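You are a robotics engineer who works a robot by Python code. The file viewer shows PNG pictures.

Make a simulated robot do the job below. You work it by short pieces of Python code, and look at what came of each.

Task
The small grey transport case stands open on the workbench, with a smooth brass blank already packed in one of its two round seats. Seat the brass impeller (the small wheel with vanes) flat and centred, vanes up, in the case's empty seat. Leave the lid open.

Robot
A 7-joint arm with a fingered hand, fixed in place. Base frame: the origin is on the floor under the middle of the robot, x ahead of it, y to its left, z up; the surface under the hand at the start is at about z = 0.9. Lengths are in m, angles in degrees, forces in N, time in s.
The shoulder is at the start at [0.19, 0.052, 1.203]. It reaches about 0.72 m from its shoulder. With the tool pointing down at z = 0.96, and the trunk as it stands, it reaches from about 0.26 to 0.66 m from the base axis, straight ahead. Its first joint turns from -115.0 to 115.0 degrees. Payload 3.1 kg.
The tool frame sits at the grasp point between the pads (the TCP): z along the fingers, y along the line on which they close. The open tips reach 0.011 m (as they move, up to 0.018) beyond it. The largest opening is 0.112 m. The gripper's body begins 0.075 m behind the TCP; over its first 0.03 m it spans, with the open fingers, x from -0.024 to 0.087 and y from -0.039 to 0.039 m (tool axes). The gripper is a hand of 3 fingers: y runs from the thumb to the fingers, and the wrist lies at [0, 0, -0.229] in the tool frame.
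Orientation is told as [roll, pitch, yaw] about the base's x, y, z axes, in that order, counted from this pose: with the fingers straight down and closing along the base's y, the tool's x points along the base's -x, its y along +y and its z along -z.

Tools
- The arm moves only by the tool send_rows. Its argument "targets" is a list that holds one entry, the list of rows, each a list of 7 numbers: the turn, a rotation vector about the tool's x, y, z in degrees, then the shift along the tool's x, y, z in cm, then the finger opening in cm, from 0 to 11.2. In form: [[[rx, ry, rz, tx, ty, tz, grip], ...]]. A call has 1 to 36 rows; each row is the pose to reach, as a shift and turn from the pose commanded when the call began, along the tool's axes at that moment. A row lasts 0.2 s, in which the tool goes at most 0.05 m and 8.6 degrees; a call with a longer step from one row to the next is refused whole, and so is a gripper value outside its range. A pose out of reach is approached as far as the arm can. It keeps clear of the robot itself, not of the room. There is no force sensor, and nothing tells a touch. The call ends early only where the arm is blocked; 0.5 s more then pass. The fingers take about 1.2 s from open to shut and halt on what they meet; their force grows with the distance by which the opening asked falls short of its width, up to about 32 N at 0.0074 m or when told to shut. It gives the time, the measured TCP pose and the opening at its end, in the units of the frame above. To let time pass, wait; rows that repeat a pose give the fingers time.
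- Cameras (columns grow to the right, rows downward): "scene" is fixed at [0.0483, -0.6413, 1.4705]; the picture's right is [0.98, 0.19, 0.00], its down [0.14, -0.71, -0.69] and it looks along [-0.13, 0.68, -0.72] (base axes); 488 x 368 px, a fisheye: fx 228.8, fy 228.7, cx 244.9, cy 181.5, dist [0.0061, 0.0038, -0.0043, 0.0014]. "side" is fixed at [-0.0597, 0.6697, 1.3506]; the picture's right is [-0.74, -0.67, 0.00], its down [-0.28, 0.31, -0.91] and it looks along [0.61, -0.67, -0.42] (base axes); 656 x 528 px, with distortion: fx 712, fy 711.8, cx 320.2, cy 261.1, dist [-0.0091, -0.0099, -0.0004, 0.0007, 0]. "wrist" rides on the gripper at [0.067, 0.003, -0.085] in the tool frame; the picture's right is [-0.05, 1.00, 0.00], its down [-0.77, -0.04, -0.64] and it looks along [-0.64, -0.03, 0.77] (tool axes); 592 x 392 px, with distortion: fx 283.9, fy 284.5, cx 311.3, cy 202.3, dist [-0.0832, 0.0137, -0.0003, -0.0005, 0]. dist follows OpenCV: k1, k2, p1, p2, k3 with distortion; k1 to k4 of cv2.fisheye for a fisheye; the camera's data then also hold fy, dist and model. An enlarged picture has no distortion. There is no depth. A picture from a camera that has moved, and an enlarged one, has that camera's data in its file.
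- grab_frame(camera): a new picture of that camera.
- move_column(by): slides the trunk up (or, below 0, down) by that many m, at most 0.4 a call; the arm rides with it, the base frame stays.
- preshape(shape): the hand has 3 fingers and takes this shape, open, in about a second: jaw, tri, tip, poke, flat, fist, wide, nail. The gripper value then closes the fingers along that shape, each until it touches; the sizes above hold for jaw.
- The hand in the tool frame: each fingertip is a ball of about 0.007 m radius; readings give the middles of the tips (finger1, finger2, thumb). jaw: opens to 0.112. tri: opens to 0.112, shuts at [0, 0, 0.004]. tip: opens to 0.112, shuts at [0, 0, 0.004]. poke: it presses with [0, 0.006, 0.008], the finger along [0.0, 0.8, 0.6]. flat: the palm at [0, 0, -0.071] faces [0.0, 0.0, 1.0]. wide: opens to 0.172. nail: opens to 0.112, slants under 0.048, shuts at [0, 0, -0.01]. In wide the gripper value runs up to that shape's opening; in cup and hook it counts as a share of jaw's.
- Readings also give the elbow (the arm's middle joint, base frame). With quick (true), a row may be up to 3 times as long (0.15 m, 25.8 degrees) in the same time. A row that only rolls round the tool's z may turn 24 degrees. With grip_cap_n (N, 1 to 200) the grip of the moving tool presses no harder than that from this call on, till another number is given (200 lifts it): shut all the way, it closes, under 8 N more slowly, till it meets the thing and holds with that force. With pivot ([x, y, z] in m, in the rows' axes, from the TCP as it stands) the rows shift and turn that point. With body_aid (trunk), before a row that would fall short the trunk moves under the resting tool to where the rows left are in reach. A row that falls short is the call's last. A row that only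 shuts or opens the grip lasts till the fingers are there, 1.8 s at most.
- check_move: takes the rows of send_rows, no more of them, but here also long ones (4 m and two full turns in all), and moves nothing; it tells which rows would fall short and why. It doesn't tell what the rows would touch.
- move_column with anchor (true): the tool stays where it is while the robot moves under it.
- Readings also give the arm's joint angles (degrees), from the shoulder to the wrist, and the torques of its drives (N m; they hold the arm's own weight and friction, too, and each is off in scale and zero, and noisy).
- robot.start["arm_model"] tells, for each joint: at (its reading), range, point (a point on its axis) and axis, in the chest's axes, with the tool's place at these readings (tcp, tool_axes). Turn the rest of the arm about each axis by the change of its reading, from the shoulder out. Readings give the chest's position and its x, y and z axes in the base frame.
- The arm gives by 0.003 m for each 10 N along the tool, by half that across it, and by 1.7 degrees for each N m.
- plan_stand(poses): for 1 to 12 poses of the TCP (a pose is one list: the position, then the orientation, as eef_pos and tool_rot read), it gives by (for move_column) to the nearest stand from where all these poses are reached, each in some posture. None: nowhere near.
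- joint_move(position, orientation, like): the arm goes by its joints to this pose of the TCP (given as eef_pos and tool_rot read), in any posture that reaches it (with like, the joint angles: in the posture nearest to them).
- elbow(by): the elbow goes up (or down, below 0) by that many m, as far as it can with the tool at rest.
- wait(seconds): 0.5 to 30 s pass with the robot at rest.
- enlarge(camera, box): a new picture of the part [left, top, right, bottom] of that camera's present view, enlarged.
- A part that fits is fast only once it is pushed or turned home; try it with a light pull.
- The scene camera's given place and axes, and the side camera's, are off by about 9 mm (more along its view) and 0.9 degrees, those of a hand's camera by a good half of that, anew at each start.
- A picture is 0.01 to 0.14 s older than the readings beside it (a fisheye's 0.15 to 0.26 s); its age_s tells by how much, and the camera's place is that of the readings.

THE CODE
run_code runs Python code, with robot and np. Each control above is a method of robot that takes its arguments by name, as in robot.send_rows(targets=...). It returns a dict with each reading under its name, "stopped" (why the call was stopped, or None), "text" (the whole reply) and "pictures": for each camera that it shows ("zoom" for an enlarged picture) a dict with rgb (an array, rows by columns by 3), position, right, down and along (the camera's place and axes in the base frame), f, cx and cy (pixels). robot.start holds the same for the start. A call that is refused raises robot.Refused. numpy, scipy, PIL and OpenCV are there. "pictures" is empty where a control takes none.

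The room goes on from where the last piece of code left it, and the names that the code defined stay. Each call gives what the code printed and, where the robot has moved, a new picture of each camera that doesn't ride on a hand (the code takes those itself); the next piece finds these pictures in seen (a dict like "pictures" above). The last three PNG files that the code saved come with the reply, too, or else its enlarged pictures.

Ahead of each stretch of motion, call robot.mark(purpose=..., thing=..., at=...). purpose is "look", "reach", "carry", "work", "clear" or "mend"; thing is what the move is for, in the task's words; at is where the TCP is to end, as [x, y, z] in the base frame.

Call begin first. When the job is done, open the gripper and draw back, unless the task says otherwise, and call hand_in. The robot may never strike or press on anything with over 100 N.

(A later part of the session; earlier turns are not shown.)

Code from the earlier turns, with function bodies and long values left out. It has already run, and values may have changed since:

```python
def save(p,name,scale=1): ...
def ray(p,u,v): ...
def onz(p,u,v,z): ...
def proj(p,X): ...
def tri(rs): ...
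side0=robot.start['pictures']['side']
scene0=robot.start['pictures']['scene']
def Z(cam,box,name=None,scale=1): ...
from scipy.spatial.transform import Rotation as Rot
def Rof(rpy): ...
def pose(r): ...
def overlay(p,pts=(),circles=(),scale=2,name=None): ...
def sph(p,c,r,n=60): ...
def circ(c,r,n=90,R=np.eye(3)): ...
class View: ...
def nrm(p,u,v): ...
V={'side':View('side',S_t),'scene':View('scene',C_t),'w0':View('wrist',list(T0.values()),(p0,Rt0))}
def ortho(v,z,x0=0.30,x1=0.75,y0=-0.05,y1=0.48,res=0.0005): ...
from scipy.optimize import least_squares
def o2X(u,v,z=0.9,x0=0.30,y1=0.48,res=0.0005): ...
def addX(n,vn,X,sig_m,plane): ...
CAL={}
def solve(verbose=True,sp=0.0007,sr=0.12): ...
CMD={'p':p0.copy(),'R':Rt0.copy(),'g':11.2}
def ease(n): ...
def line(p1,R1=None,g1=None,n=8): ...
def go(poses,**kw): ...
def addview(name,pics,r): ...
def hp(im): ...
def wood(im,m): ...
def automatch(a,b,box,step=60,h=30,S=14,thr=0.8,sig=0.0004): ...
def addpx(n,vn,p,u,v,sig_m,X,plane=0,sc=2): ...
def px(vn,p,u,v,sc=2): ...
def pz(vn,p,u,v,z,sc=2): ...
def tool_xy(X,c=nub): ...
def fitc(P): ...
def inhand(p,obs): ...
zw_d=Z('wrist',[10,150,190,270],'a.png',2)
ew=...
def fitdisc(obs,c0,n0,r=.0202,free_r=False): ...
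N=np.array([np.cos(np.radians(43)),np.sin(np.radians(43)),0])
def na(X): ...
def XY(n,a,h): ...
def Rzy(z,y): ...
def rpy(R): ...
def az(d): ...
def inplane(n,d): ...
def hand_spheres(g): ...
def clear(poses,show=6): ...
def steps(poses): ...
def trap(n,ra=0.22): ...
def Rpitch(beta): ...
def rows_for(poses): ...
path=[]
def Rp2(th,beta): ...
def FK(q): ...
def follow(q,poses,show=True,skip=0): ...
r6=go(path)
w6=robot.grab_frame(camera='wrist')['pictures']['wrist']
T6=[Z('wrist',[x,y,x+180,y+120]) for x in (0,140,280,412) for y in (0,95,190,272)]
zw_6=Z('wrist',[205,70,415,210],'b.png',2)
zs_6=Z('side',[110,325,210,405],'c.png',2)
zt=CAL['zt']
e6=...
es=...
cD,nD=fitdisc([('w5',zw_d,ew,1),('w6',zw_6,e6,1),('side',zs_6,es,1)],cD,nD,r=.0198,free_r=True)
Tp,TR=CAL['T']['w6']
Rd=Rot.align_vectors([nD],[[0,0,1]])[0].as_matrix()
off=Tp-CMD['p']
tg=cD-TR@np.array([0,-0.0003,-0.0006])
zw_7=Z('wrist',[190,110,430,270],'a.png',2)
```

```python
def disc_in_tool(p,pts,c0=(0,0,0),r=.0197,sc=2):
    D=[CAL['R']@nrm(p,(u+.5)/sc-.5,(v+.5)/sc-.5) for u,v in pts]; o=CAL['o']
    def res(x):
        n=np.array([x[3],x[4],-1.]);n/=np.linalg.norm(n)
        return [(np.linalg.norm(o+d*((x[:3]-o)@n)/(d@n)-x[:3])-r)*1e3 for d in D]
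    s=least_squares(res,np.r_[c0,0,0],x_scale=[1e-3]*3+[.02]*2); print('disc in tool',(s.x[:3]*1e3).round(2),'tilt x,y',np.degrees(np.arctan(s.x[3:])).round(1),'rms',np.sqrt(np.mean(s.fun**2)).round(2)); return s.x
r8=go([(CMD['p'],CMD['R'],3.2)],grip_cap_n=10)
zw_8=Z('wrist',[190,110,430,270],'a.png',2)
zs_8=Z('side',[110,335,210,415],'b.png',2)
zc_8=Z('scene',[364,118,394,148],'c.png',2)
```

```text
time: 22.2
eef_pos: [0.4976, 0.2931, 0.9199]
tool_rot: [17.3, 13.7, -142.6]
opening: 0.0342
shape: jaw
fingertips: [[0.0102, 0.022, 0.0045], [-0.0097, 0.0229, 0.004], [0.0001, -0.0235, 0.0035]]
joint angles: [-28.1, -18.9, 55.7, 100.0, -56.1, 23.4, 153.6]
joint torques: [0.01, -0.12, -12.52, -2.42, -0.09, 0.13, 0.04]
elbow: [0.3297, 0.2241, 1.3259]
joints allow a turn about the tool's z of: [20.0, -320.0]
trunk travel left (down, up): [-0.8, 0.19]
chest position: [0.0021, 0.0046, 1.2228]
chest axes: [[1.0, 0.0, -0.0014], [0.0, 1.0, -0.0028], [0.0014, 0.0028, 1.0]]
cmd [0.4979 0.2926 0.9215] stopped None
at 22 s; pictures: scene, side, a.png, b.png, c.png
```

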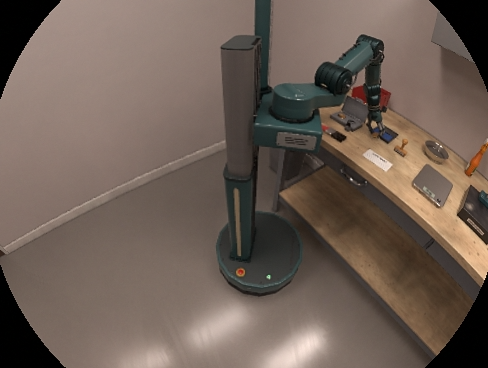

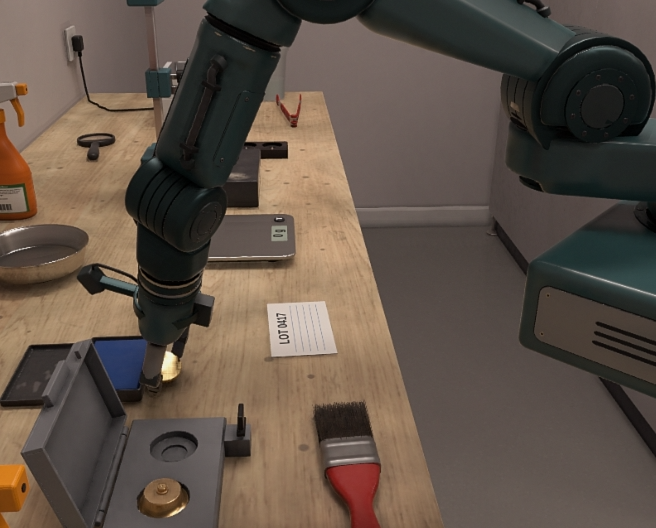

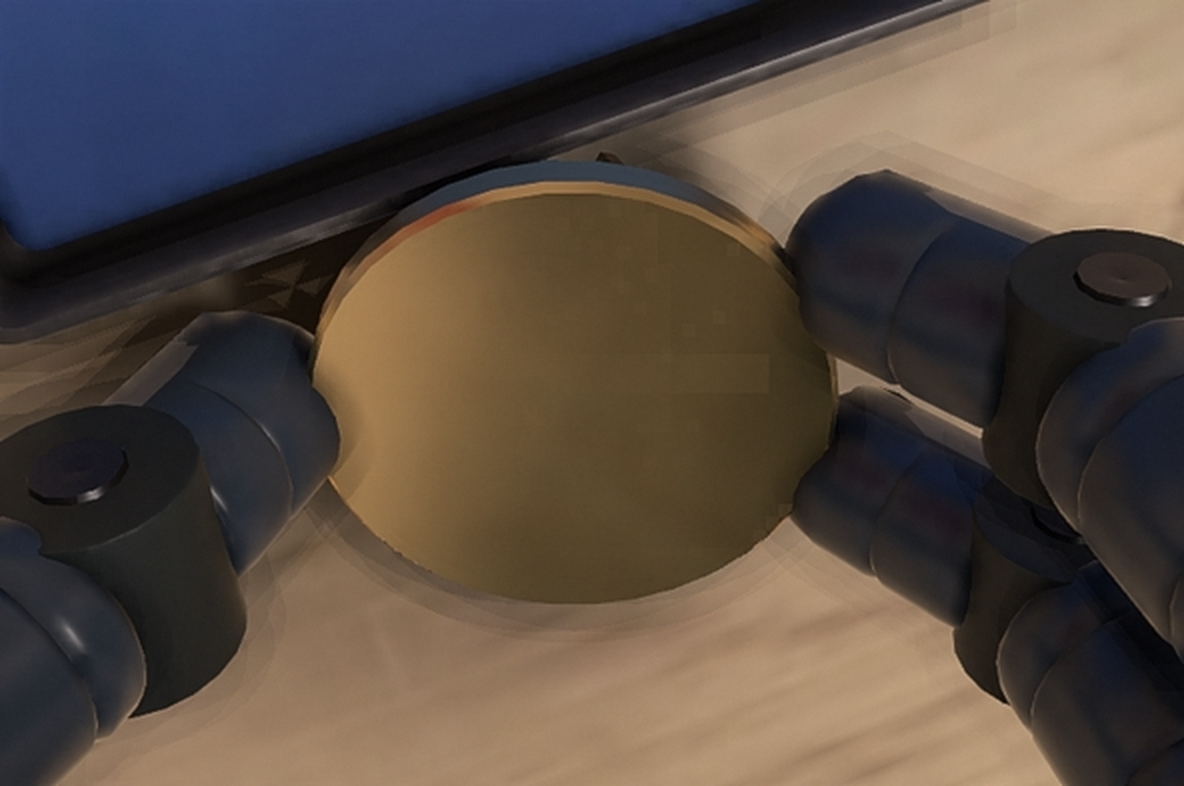

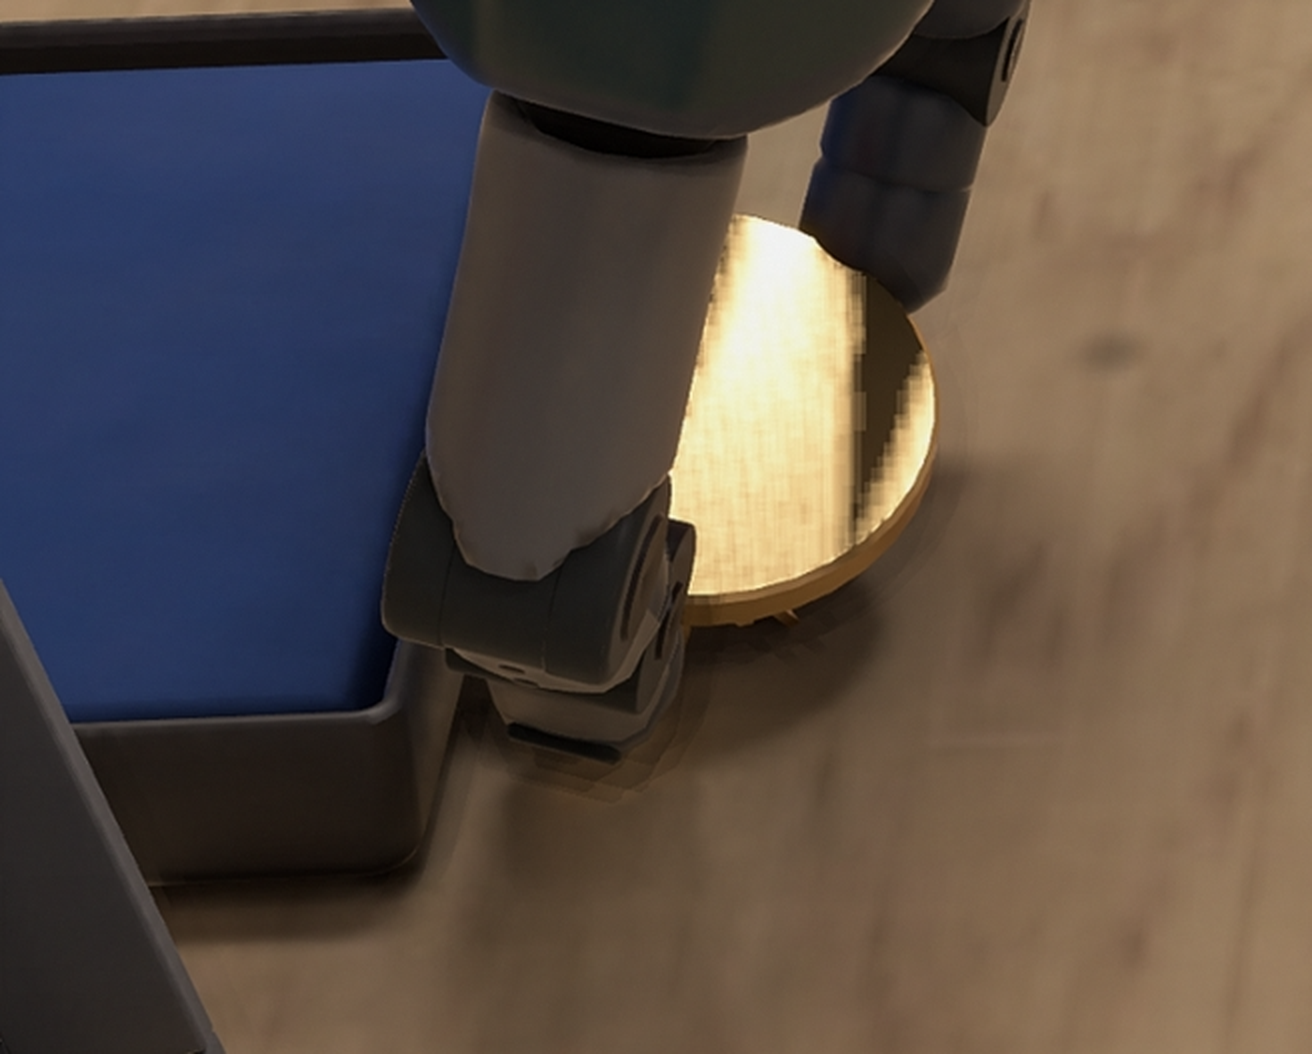

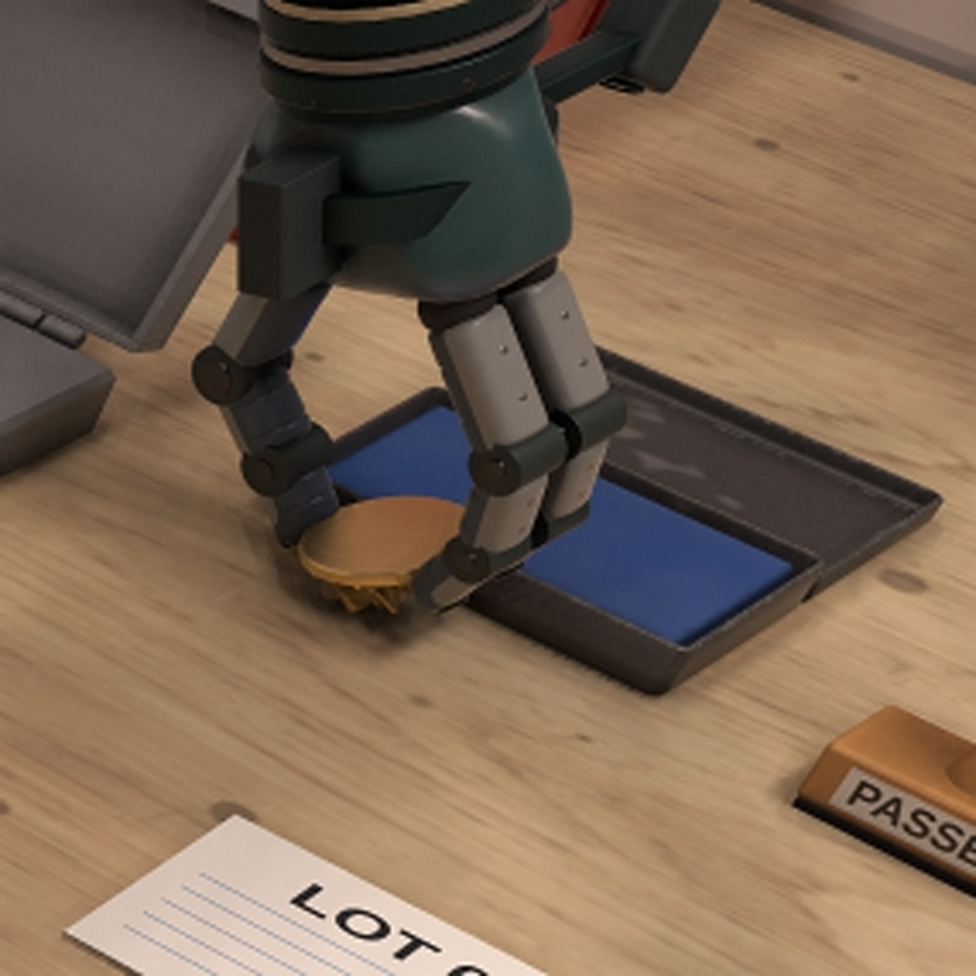

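```python
d8=disc_in_tool(zw_8,[(317,360),(350,295),(410,240),(480,205),(565,194),(650,205),(725,238),(782,285),(828,390),(750,545),(670,588),(580,603),(490,592),(410,560),(355,512)])
RA=Rp2(80,88); pA=XY(.522,-.15,.029)
P0=CMD['p'].copy(); B1=P0+np.array([0,0,.014])-N*.008; w=Rot.from_matrix(CMD['R'].T@RA).as_rotvec()
ss=ease(11)
pathA=[((1-s)**2*P0+2*s*(1-s)*B1+s*s*pA,CMD['R']@Rot.from_rotvec(w*s**1.2).as_matrix(),3.2) for s in ss]
steps(pathA); clear(pathA); follow(r8['joint angles'],pathA,skip=8)
print(robot.check_move(targets=[rows_for(pathA)])['text'])
robot.mark(purpose='mend',thing='brass impeller',at=[float(a) for a in XY(.505,-.165,.02).round(4)])
r9=go(pathA)
zw_9=Z('wrist',[190,110,430,270],'a.png',2)
u=proj(V['side'].cal(side0),pA)[0]; zs_9=Z('side',[u[0]-50,u[1]-45,u[0]+50,u[1]+35],'b.png',2)
u=proj(V['scene'].cal(scene0),pA)[0]; zc_9=Z('scene',[u[0]-15,u[1]-18,u[0]+15,u[1]+12],'c.png',2)
```

```text
disc in tool [-1.25  0.44  0.74] tilt x,y [-0.5  0.8] rms 0.09
max step 0.008 7.41 rows 11
[('bench', np.float64(2.7), 0, 10), ('pad', np.float64(4.6), 0, 11), ('lid0', np.float64(12.6), 0, 13), ('lid1', np.float64(13.9), 0, 13), ('case', np.float64(19.8), 0, 13), ('lid2', np.float64(20.8), 0, 13)]
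8 [-19. -16.  52.  99.   0.  26.  49.] min|j6| 24
9 [-19. -16.  52.  98.   2.  27.  43.] min|j6| 26
10 [-18. -16.  53.  98.   3.  28.  41.] min|j6| 28
every row is in reach
fingertips at the last pose, as now bent (base frame): [[0.508, 0.252, 0.926], [0.505, 0.233, 0.926], [0.46, 0.25, 0.927]]
time: 24.8
eef_pos: [0.4841, 0.2475, 0.93]
tool_rot: [0.1, 2.0, -100.0]
opening: 0.0342
shape: jaw
fingertips: [[0.0102, 0.022, 0.0045], [-0.0097, 0.0229, 0.004], [0.0001, -0.0235, 0.0035]]
joint angles: [-14.7, -20.6, 52.2, 98.1, 2.8, 28.1, 42.8]
joint torques: [0.06, 0.12, -13.05, -2.62, -0.02, -0.13, 0.0]
elbow: [0.3642, 0.1577, 1.3422]
joints allow a turn about the tool's z of: [140.0, -220.0]
trunk travel left (down, up): [-0.8, 0.19]
chest position: [0.0019, 0.0024, 1.2231]
chest axes: [[1.0, 0.0, -0.0019], [0.0, 1.0, -0.0025], [0.0019, 0.0025, 1.0]]
cmd [0.4841 0.2463 0.9298] stopped None
at 25 s; pictures: scene, side, a.png, b.png, c.png
```

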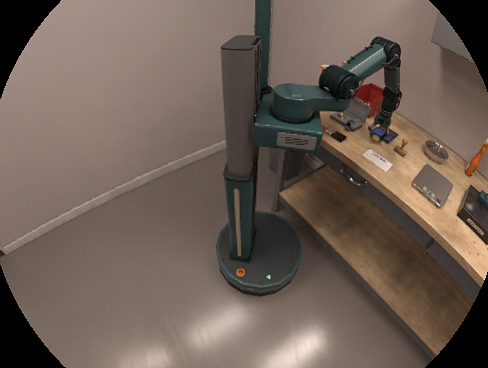

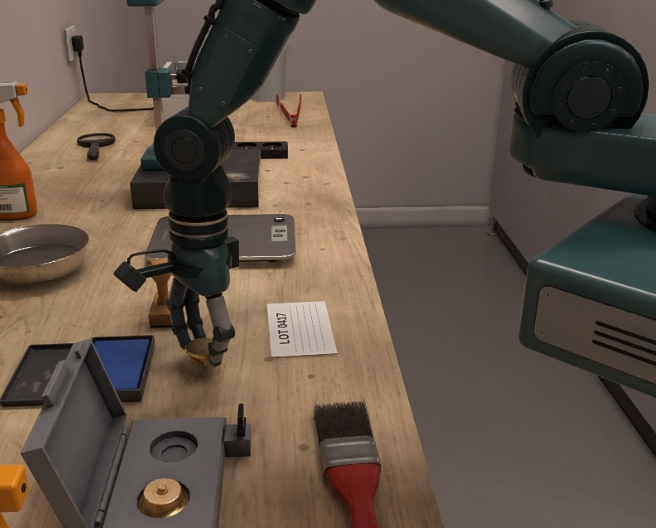

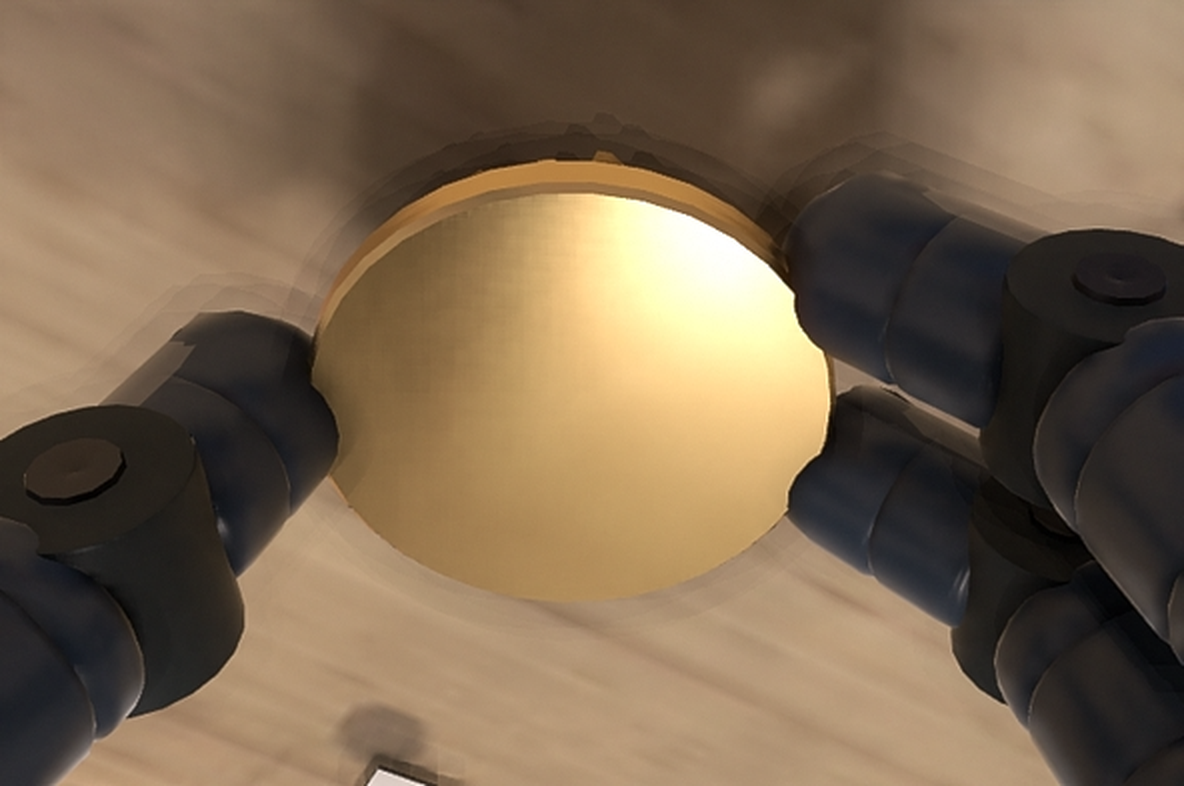

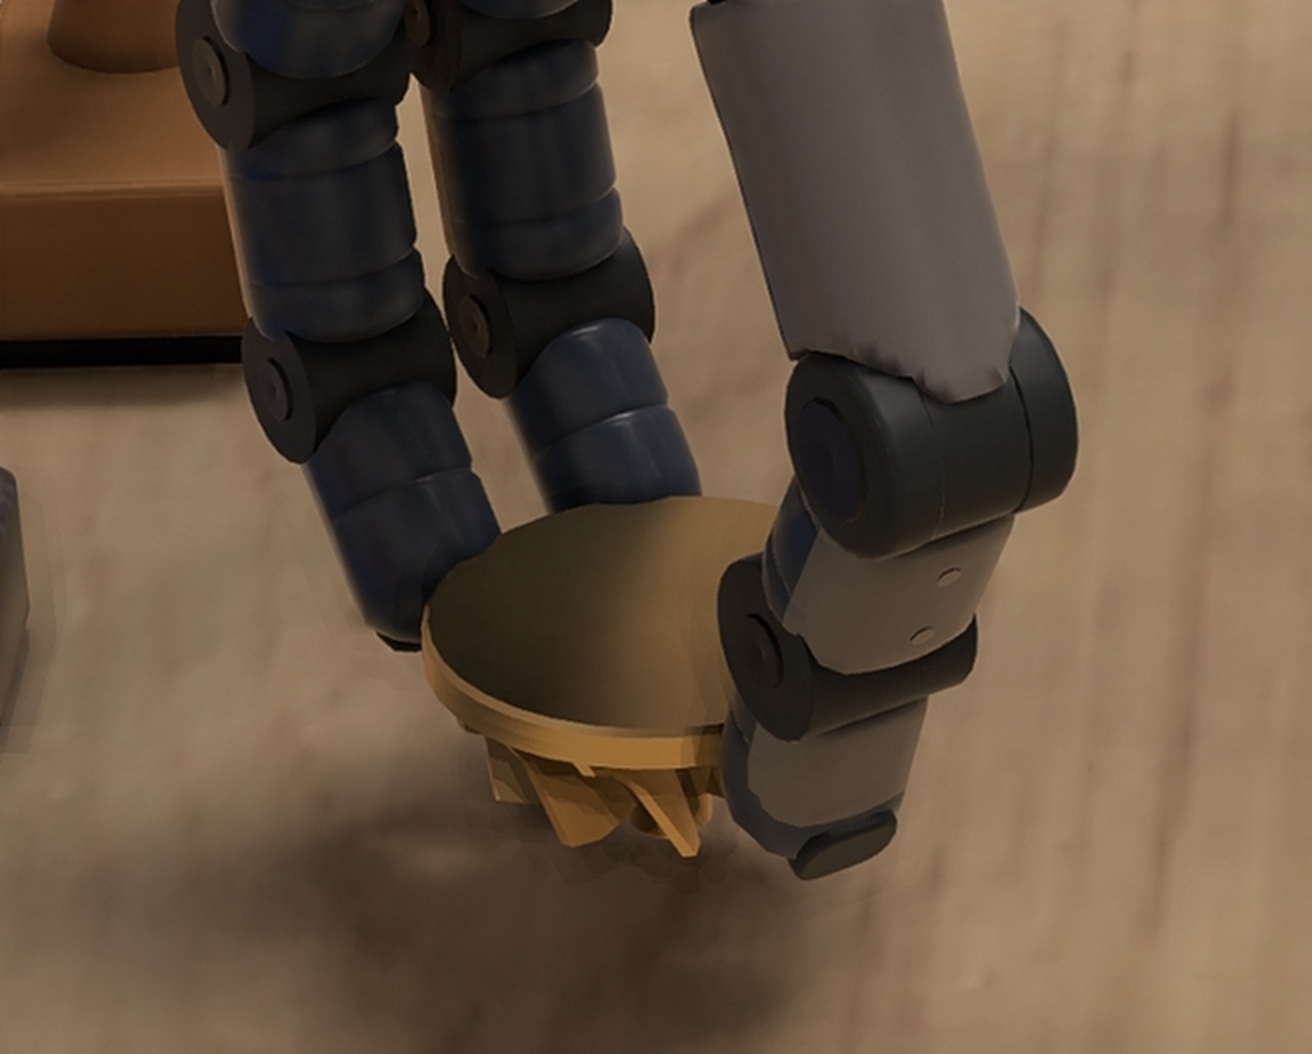

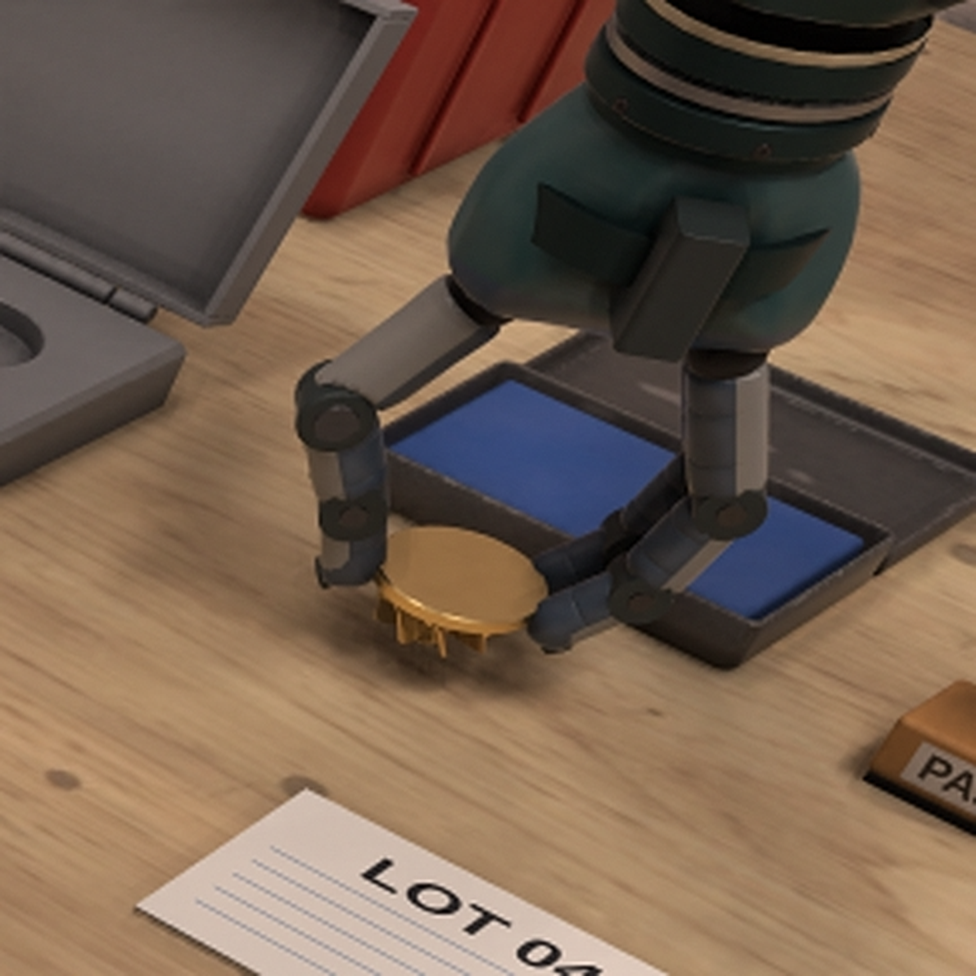

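```python
d7=disc_in_tool(zw_7,[(306,385),(325,312),(385,240),(465,197),(560,182),(650,193),(735,232),(800,300),(824,385),(805,480),(740,547),(660,585),(565,598),(470,584),(385,535),(328,465)])
d9=disc_in_tool(zw_9,[(317,360),(350,292),(410,236),(480,204),(570,193),(655,205),(728,238),(782,283),(827,385),(745,545),(665,587),(575,601),(485,590),(405,556),(352,510)])
TH=108; RB=Rp2(TH,23.5)
cT=np.array([-0.0007,0.0003,0.0])
low=min((RB@(cT+np.array([0,0,.003])+q))[2] for q in circ([0,0,0],.0202))
print('rim under TCP',low)
pB=XY(.505,-.165,-low+.0012)
P0=CMD['p'].copy(); ss=ease(15); pathB=[]
for s in ss:
    R=Rp2(80+(TH-80)*min(1,1-(1-s)**2.2),88+(23.5-88)*s**1.15)
    pathB.append((P0+(pB-P0)*np.array([s,s,s**2]),R,3.2))
steps(pathB); clear(pathB); follow(r9['joint angles'],pathB,skip=0)
print([round(min((p+R@(cT+np.array([0,0,z])+q))[2] for z,r in((.003,.0202),(.0154,.0151),(.0204,.0036)) for q in circ([0,0,0],r))*1e3-zt*1e3,1) for p,R,g in pathB])
print(robot.check_move(targets=[rows_for(pathB)])['text'])
```

```text
disc in tool [-0.22  0.26  0.51] tilt x,y [0.1 0. ] rms 0.1
disc in tool [-1.12  0.38  0.78] tilt x,y [-0.7  1.2] rms 0.08
rim under TCP -0.020362802761424832
max step 0.0025 7.53 rows 15
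[('bench', np.float64(2.8), 14, 5), ('stamp', np.float64(23.8), 10, 8), ('pad', np.float64(28.1), 0, 1), ('lid5', np.float64(57.2), 0, 17), ('lid4', np.float64(57.7), 0, 17), ('lid3', np.float64(62.6), 0, 17)]
0 [-15. -21.  53.  97.   4.  28.  41.] min|j6| 28
1 [-14. -21.  52.  99.   6.  27.  37.] min|j6| 27
2 [-12. -22.  52. 100.  12.  24.  27.] min|j6| 24
3 [ -9. -24.  52. 102.  23.  22.  13.] min|j6| 22
4 [ -4. -27.  52. 103.  37.  22.  -7.] min|j6| 22
5 [  2. -31.  54. 102.  52.  25. -26.] min|j6| 23
6 [  6. -32.  56. 100.  62.  30. -41.] min|j6| 26
7 [  9. -31.  60.  98.  68.  37. -51.] min|j6| 32
8 [ 10. -29.  64.  94.  70.  45. -58.] min|j6| 39
9 [ 11. -27.  69.  90.  71.  52. -62.] min|j6| 47
10 [ 12. -25.  74.  85.  72.  59. -65.] min|j6| 54
11 [ 12. -23.  78.  81.  72.  64. -66.] min|j6| 60
12 [ 12. -22.  82.  77.  72.  68. -67.] min|j6| 66
13 [ 12. -21.  84.  74.  72.  71. -67.] min|j6| 69
14 [ 12. -21.  85.  74.  73.  72. -67.] min|j6| 72
[np.float64(8.4), np.float64(8.3), np.float64(8.2), np.float64(8.0), np.float64(7.7), np.float64(7.5), np.float64(6.5), np.float64(5.1), np.float64(3.8), np.float64(2.8), np.float64(2.0), np.float64(1.5), np.float64(1.2), np.float64(1.0), np.float64(0.9)]
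every row is in reach
fingertips at the last pose, as now bent (base frame): [[0.501, 0.238, 0.93], [0.504, 0.231, 0.912], [0.458, 0.219, 0.921]]
at 25 s; pictures: scene, side
```

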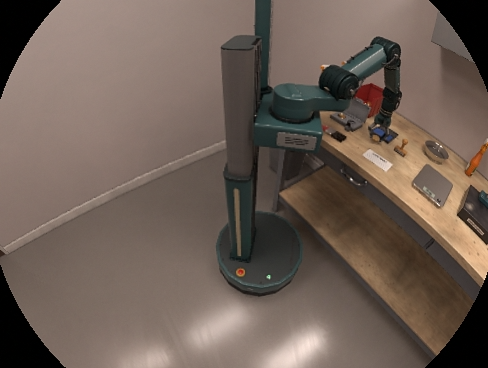

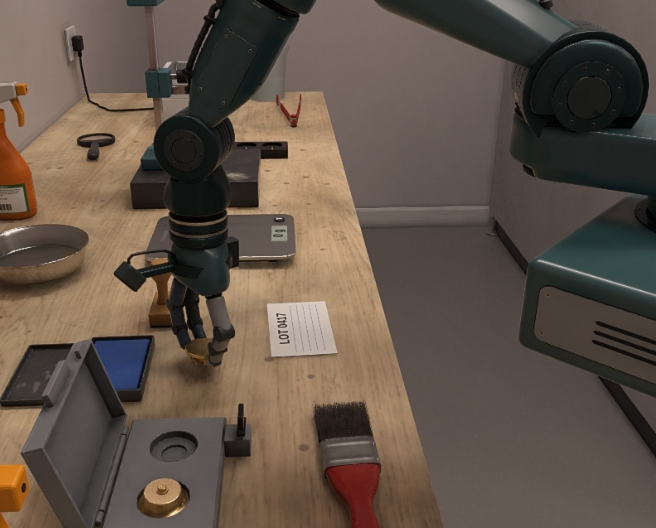

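```python
pB=XY(.505,-.165,-low+.004); pathB=[]
for s in ss:
    R=Rp2(80+(TH-80)*min(1,1-(1-s)**2.2),88+(23.5-88)*s**1.15)
    pathB.append((P0+(pB-P0)*np.array([s,s,s**4])+np.array([0,0,.003*np.sin(np.pi*s)]),R,3.2))
r10=go(pathB)
w10=robot.grab_frame(camera='wrist')['pictures']['wrist']
T10=[Z('wrist',[x,y,x+180,y+120]) for x in (0,140,280,412) for y in (0,95,190,272)]
addview('w10',T10,r10)
zw_10=Z('wrist',[190,110,430,270],'a.png',2)
u=proj(V['side'].cal(side0),pB)[0]; zs_10=Z('side',[u[0]-50,u[1]-45,u[0]+50,u[1]+35],'b.png',2)
u=proj(V['scene'].cal(scene0),pB)[0]; zc_10=Z('scene',[u[0]-15,u[1]-18,u[0]+25,u[1]+22],'c.png',2)
```

```text
time: 28.1
eef_pos: [0.4812, 0.2237, 0.926]
tool_rot: [0.3, 66.7, -71.7]
opening: 0.0342
shape: jaw
fingertips: [[0.0102, 0.022, 0.0045], [-0.0097, 0.0229, 0.004], [0.0001, -0.0235, 0.0035]]
joint angles: [23.6, -36.0, 85.3, 69.8, 75.0, 71.3, -64.0]
joint torques: [-0.42, 0.02, -13.74, -2.75, 0.32, 0.73, 0.0]
elbow: [0.4198, -0.0074, 1.2098]
joints allow a turn about the tool's z of: [240.0, -140.0]
trunk travel left (down, up): [-0.8, 0.19]
chest position: [0.0029, 0.0022, 1.2238]
chest axes: [[1.0, 0.0, -0.0022], [0.0, 1.0, -0.001], [0.0022, 0.001, 1.0]]
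cmd [0.4819 0.2237 0.9252] stopped None
w10 tool [0.4803 0.2238 0.9258] [0.4812 0.2237 0.926 ] [0.4795 0.224  0.9255]
at 28 s; pictures: scene, side, a.png, b.png, c.png
```

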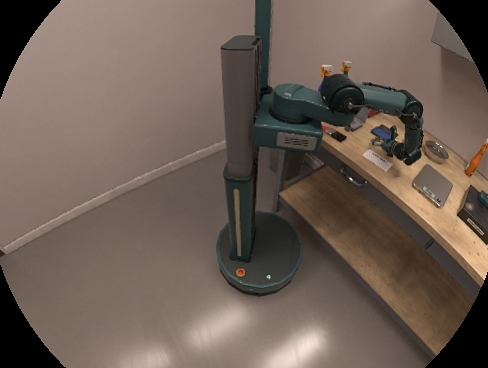

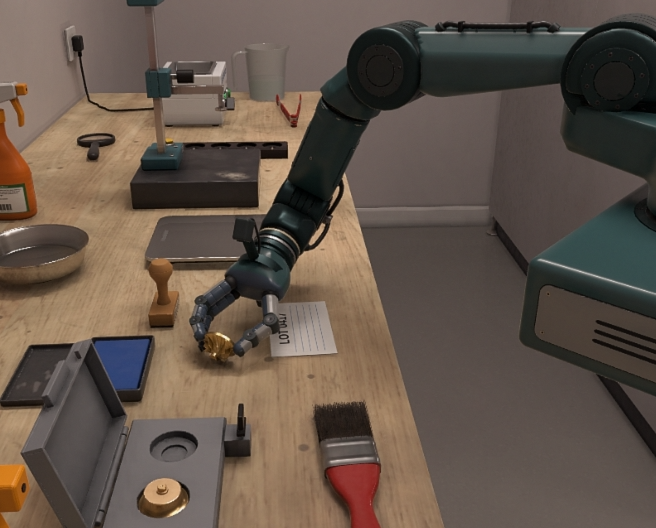

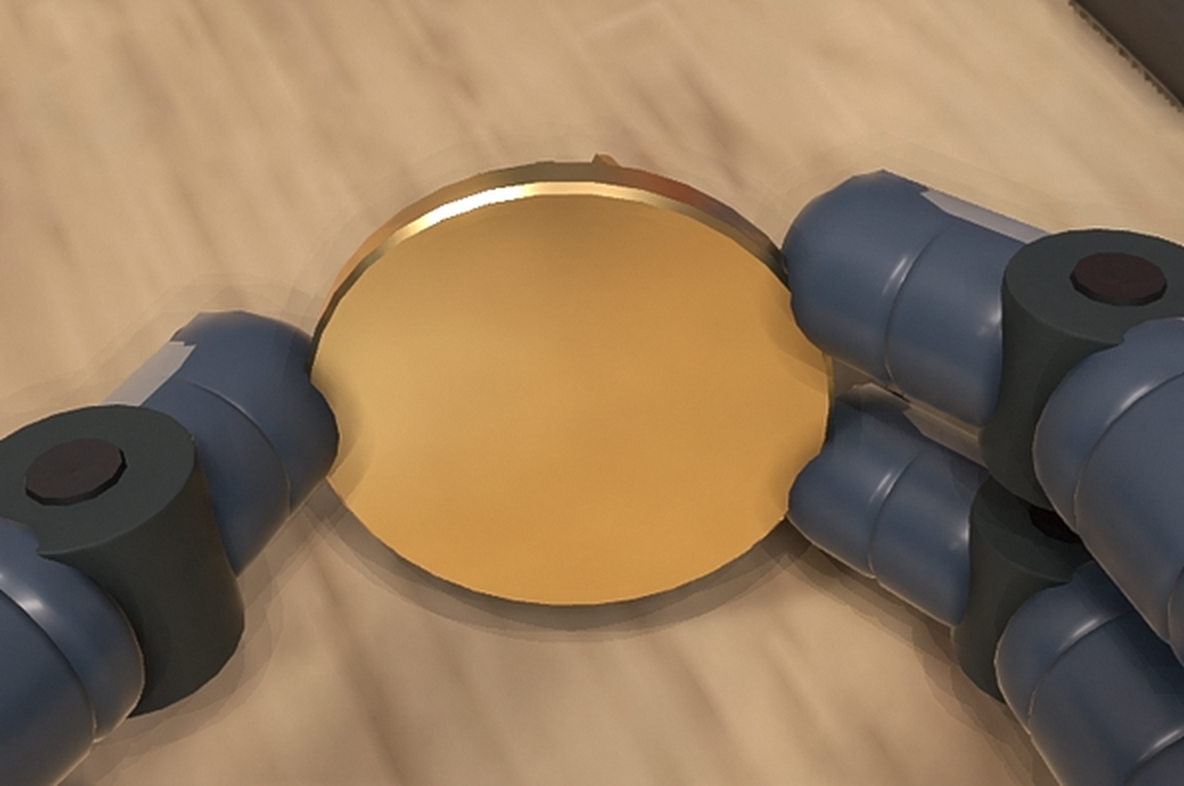

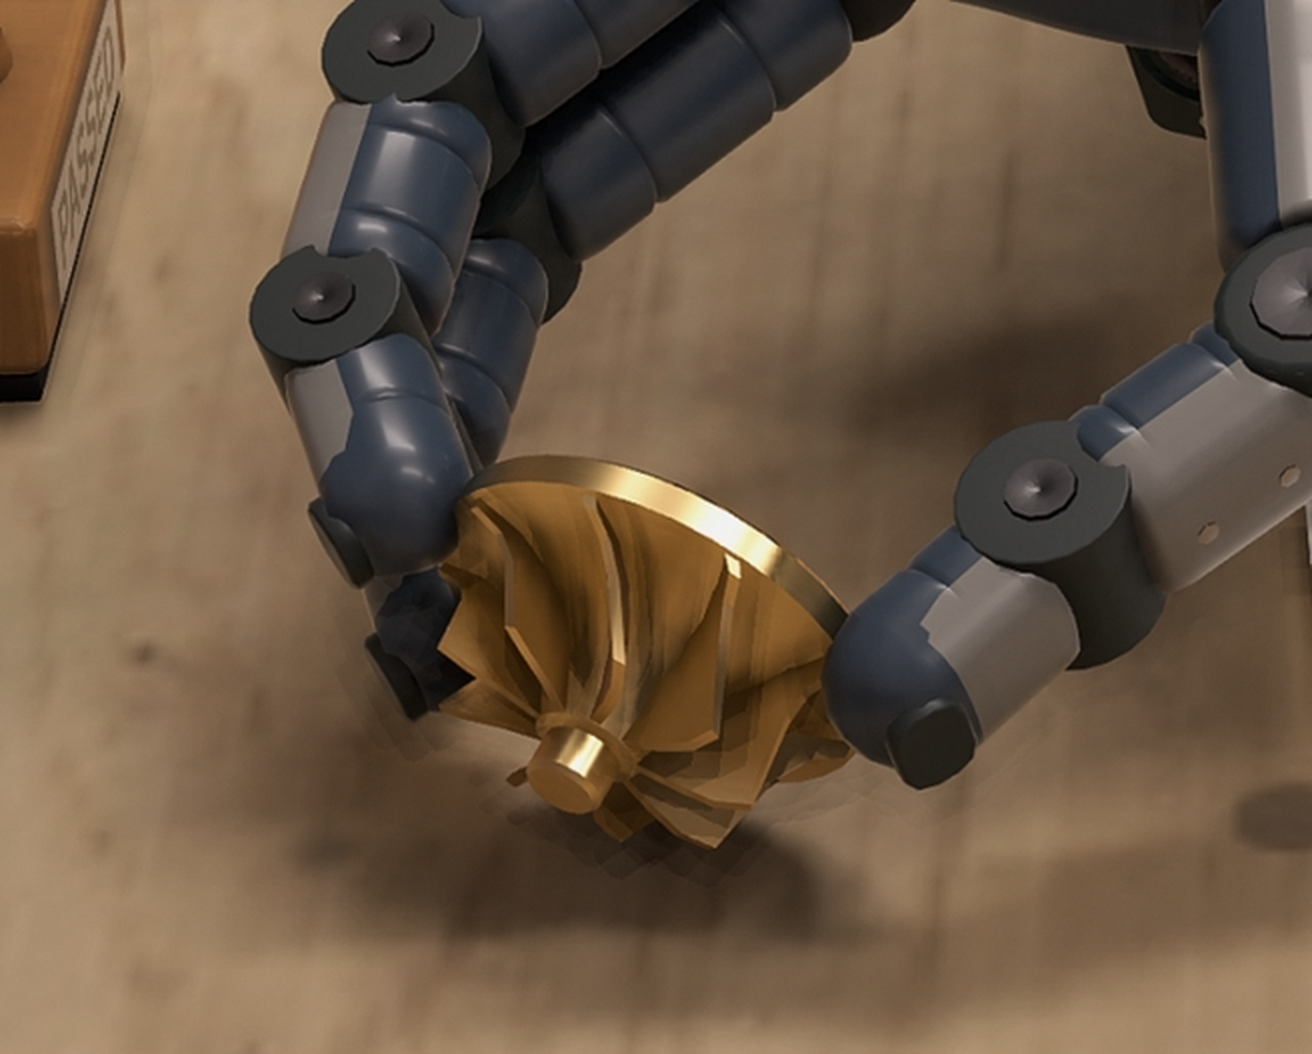

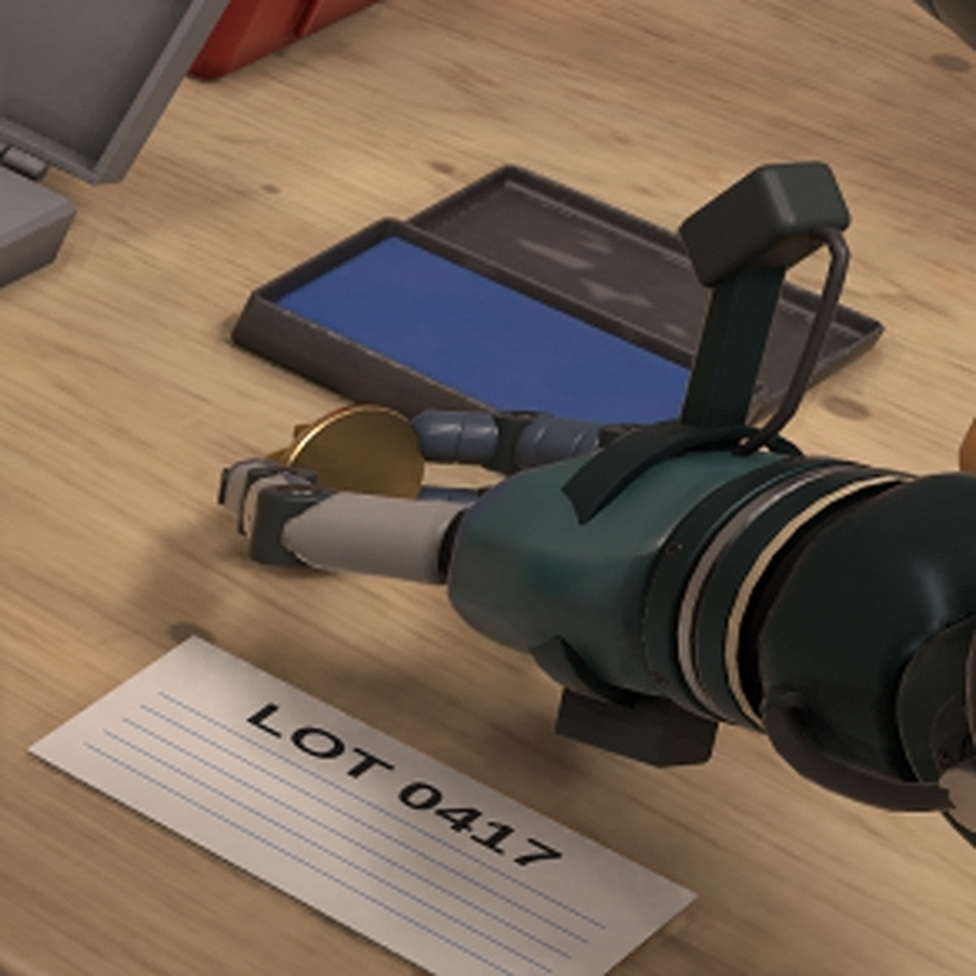

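```python
automatch('w10','w0',(0.38,0.60,0.12,0.36),step=30,h=22,thr=.7)
automatch('w10','side',(0.38,0.60,0.12,0.36),step=30,h=22,thr=.7)
solve(); zt=CAL['zt']
Tp,TR=CAL['T']['w10']; print(Tp,Tp-CMD['p'],rpy(TR))
d10=disc_in_tool(zw_10,[(317,360),(350,292),(410,238),(480,206),(570,195),(655,207),(728,240),(782,286),(826,388),(745,548),(665,590),(572,604),(485,593),(405,559),(352,513)],r=.0195)
c10=Tp+TR@d10[:3]; n10=TR@np.array([d10[3],d10[4],-1]); n10/=np.linalg.norm(n10)
Rd=Rot.align_vectors([n10],[[0,0,1]])[0].as_matrix()
print('tilt',np.degrees(np.arccos(n10[2])),'rim',(circ(c10-n10*.003,.0202,R=Rd)[:,2].min()-zt)*1e3,'vane',(circ(c10-n10*.0153,.0151,R=Rd)[:,2].min()-zt)*1e3)
overlay(V['side'].cal(zs_10),[c10-n10*.0204],[circ(c10-n10*.003,.0202,R=Rd),circ(c10-n10*.0151,.0151,R=Rd,n=40)],name='a.png')
```

```text
w10 w0 23 [-0.482  -0.2506] [0.3698 0.4394]
w10 side 11 [-0.3452 -0.0205] [0.2717 0.3386]
side [ 0.1 -8.5 -1.4] [ 0.01  0.4  -0.14] sd [1.3 1.3 1.1] [0.05 0.04 0.1 ]
scene [-8.3 -7.2 -6.3] [0.22 0.33 0.05] sd [2.5 2.5 2.4] [0.11 0.09 0.14]
wrist [-4.4  1.6  2.4] [0.06 0.72 0.19] sd [0.3 0.3 0.4] [0.08 0.08 0.12]
w0 [ 0.33  0.6  -0.06] [0.06 0.06 0.05]
w1 [ 0.   -0.77 -0.25] [-0.03 -0.04 -0.09]
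w2 [-0.03  1.1   0.13] [ 0.01 -0.04 -0.04]
w5 [-0.44  0.11 -0.35] [ 0.02  0.04 -0.02]
w6 [ 0.09 -0.84  0.36] [-0.04  0.01  0.06]
w10 [0.12 0.05 0.27] [0.03 0.01 0.05]
table 0.9008 0.0005 rms 0.3 tips [0.7 0.2 0.4 0.4 0.7 0.7 0.6 0.4 0.6 0.8 0.8 0.8]
[0.4805 0.2239 0.926 ] [-0.0014  0.0002  0.0008] [  0.2684  66.7434 -71.6911]
disc in tool [-0.54  0.41 -0.22] tilt x,y [-0.4  1.2] rms 0.06
tilt 67.12836286302016 rim 5.089064714315916 vane 5.006320335990577
at 28 s; pictures: a.png
```

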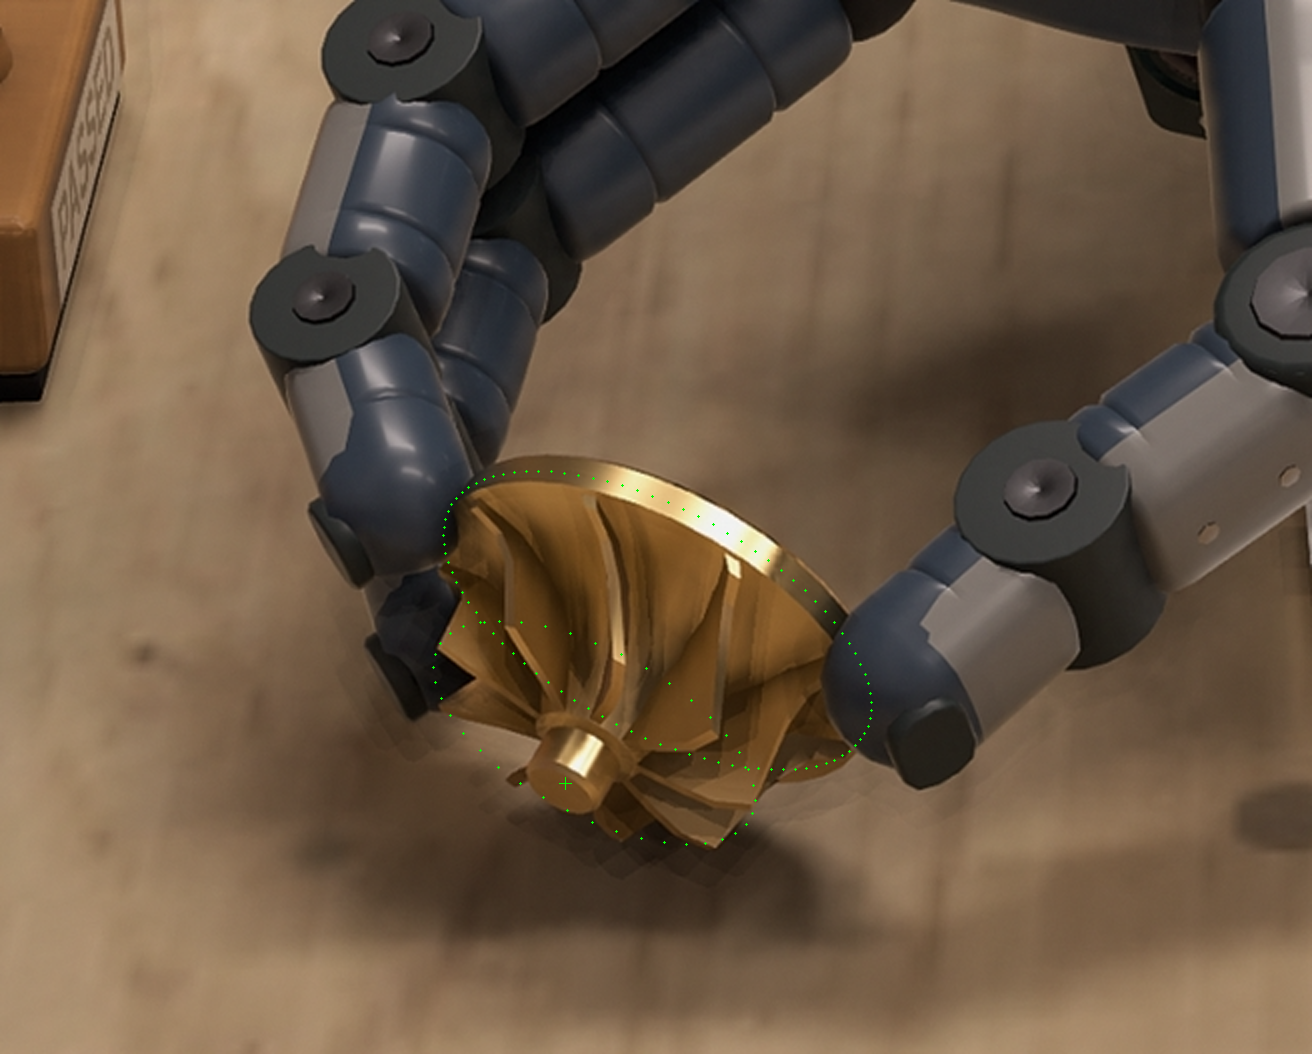

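```python
pl=CMD['p']+np.array([0,0,-0.0044])
seq=line(pl,n=3)+[(pl,CMD['R'],3.2),(pl,CMD['R'],5.4)]
r11=go(seq)
zw_11=Z('wrist',[190,110,430,270],'a.png',2)
u=proj(V['side'].cal(side0),pB)[0]; zs_11=Z('side',[u[0]-50,u[1]-45,u[0]+50,u[1]+35],'b.png',2)
```

```text
time: 30.1
eef_pos: [0.4823, 0.2228, 0.9196]
tool_rot: [0.4, 66.7, -71.7]
opening: 0.0532
shape: jaw
fingertips: [[0.0101, 0.033, 0.0037], [-0.01, 0.0332, 0.0043], [-0.0002, -0.0346, 0.0035]]
joint angles: [23.0, -35.3, 86.6, 68.3, 74.8, 71.3, -63.8]
joint torques: [-0.16, -0.06, -13.68, -2.44, 0.21, 0.53, 0.04]
elbow: [0.4213, -0.0042, 1.2046]
joints allow a turn about the tool's z of: [240.0, -140.0]
trunk travel left (down, up): [-0.8, 0.19]
chest position: [0.0028, 0.0022, 1.2238]
chest axes: [[1.0, 0.0, -0.002], [0.0, 1.0, -0.001], [0.002, 0.001, 1.0]]
cmd [0.4819 0.2237 0.9208] stopped None
at 30 s; pictures: scene, side, a.png, b.png
```

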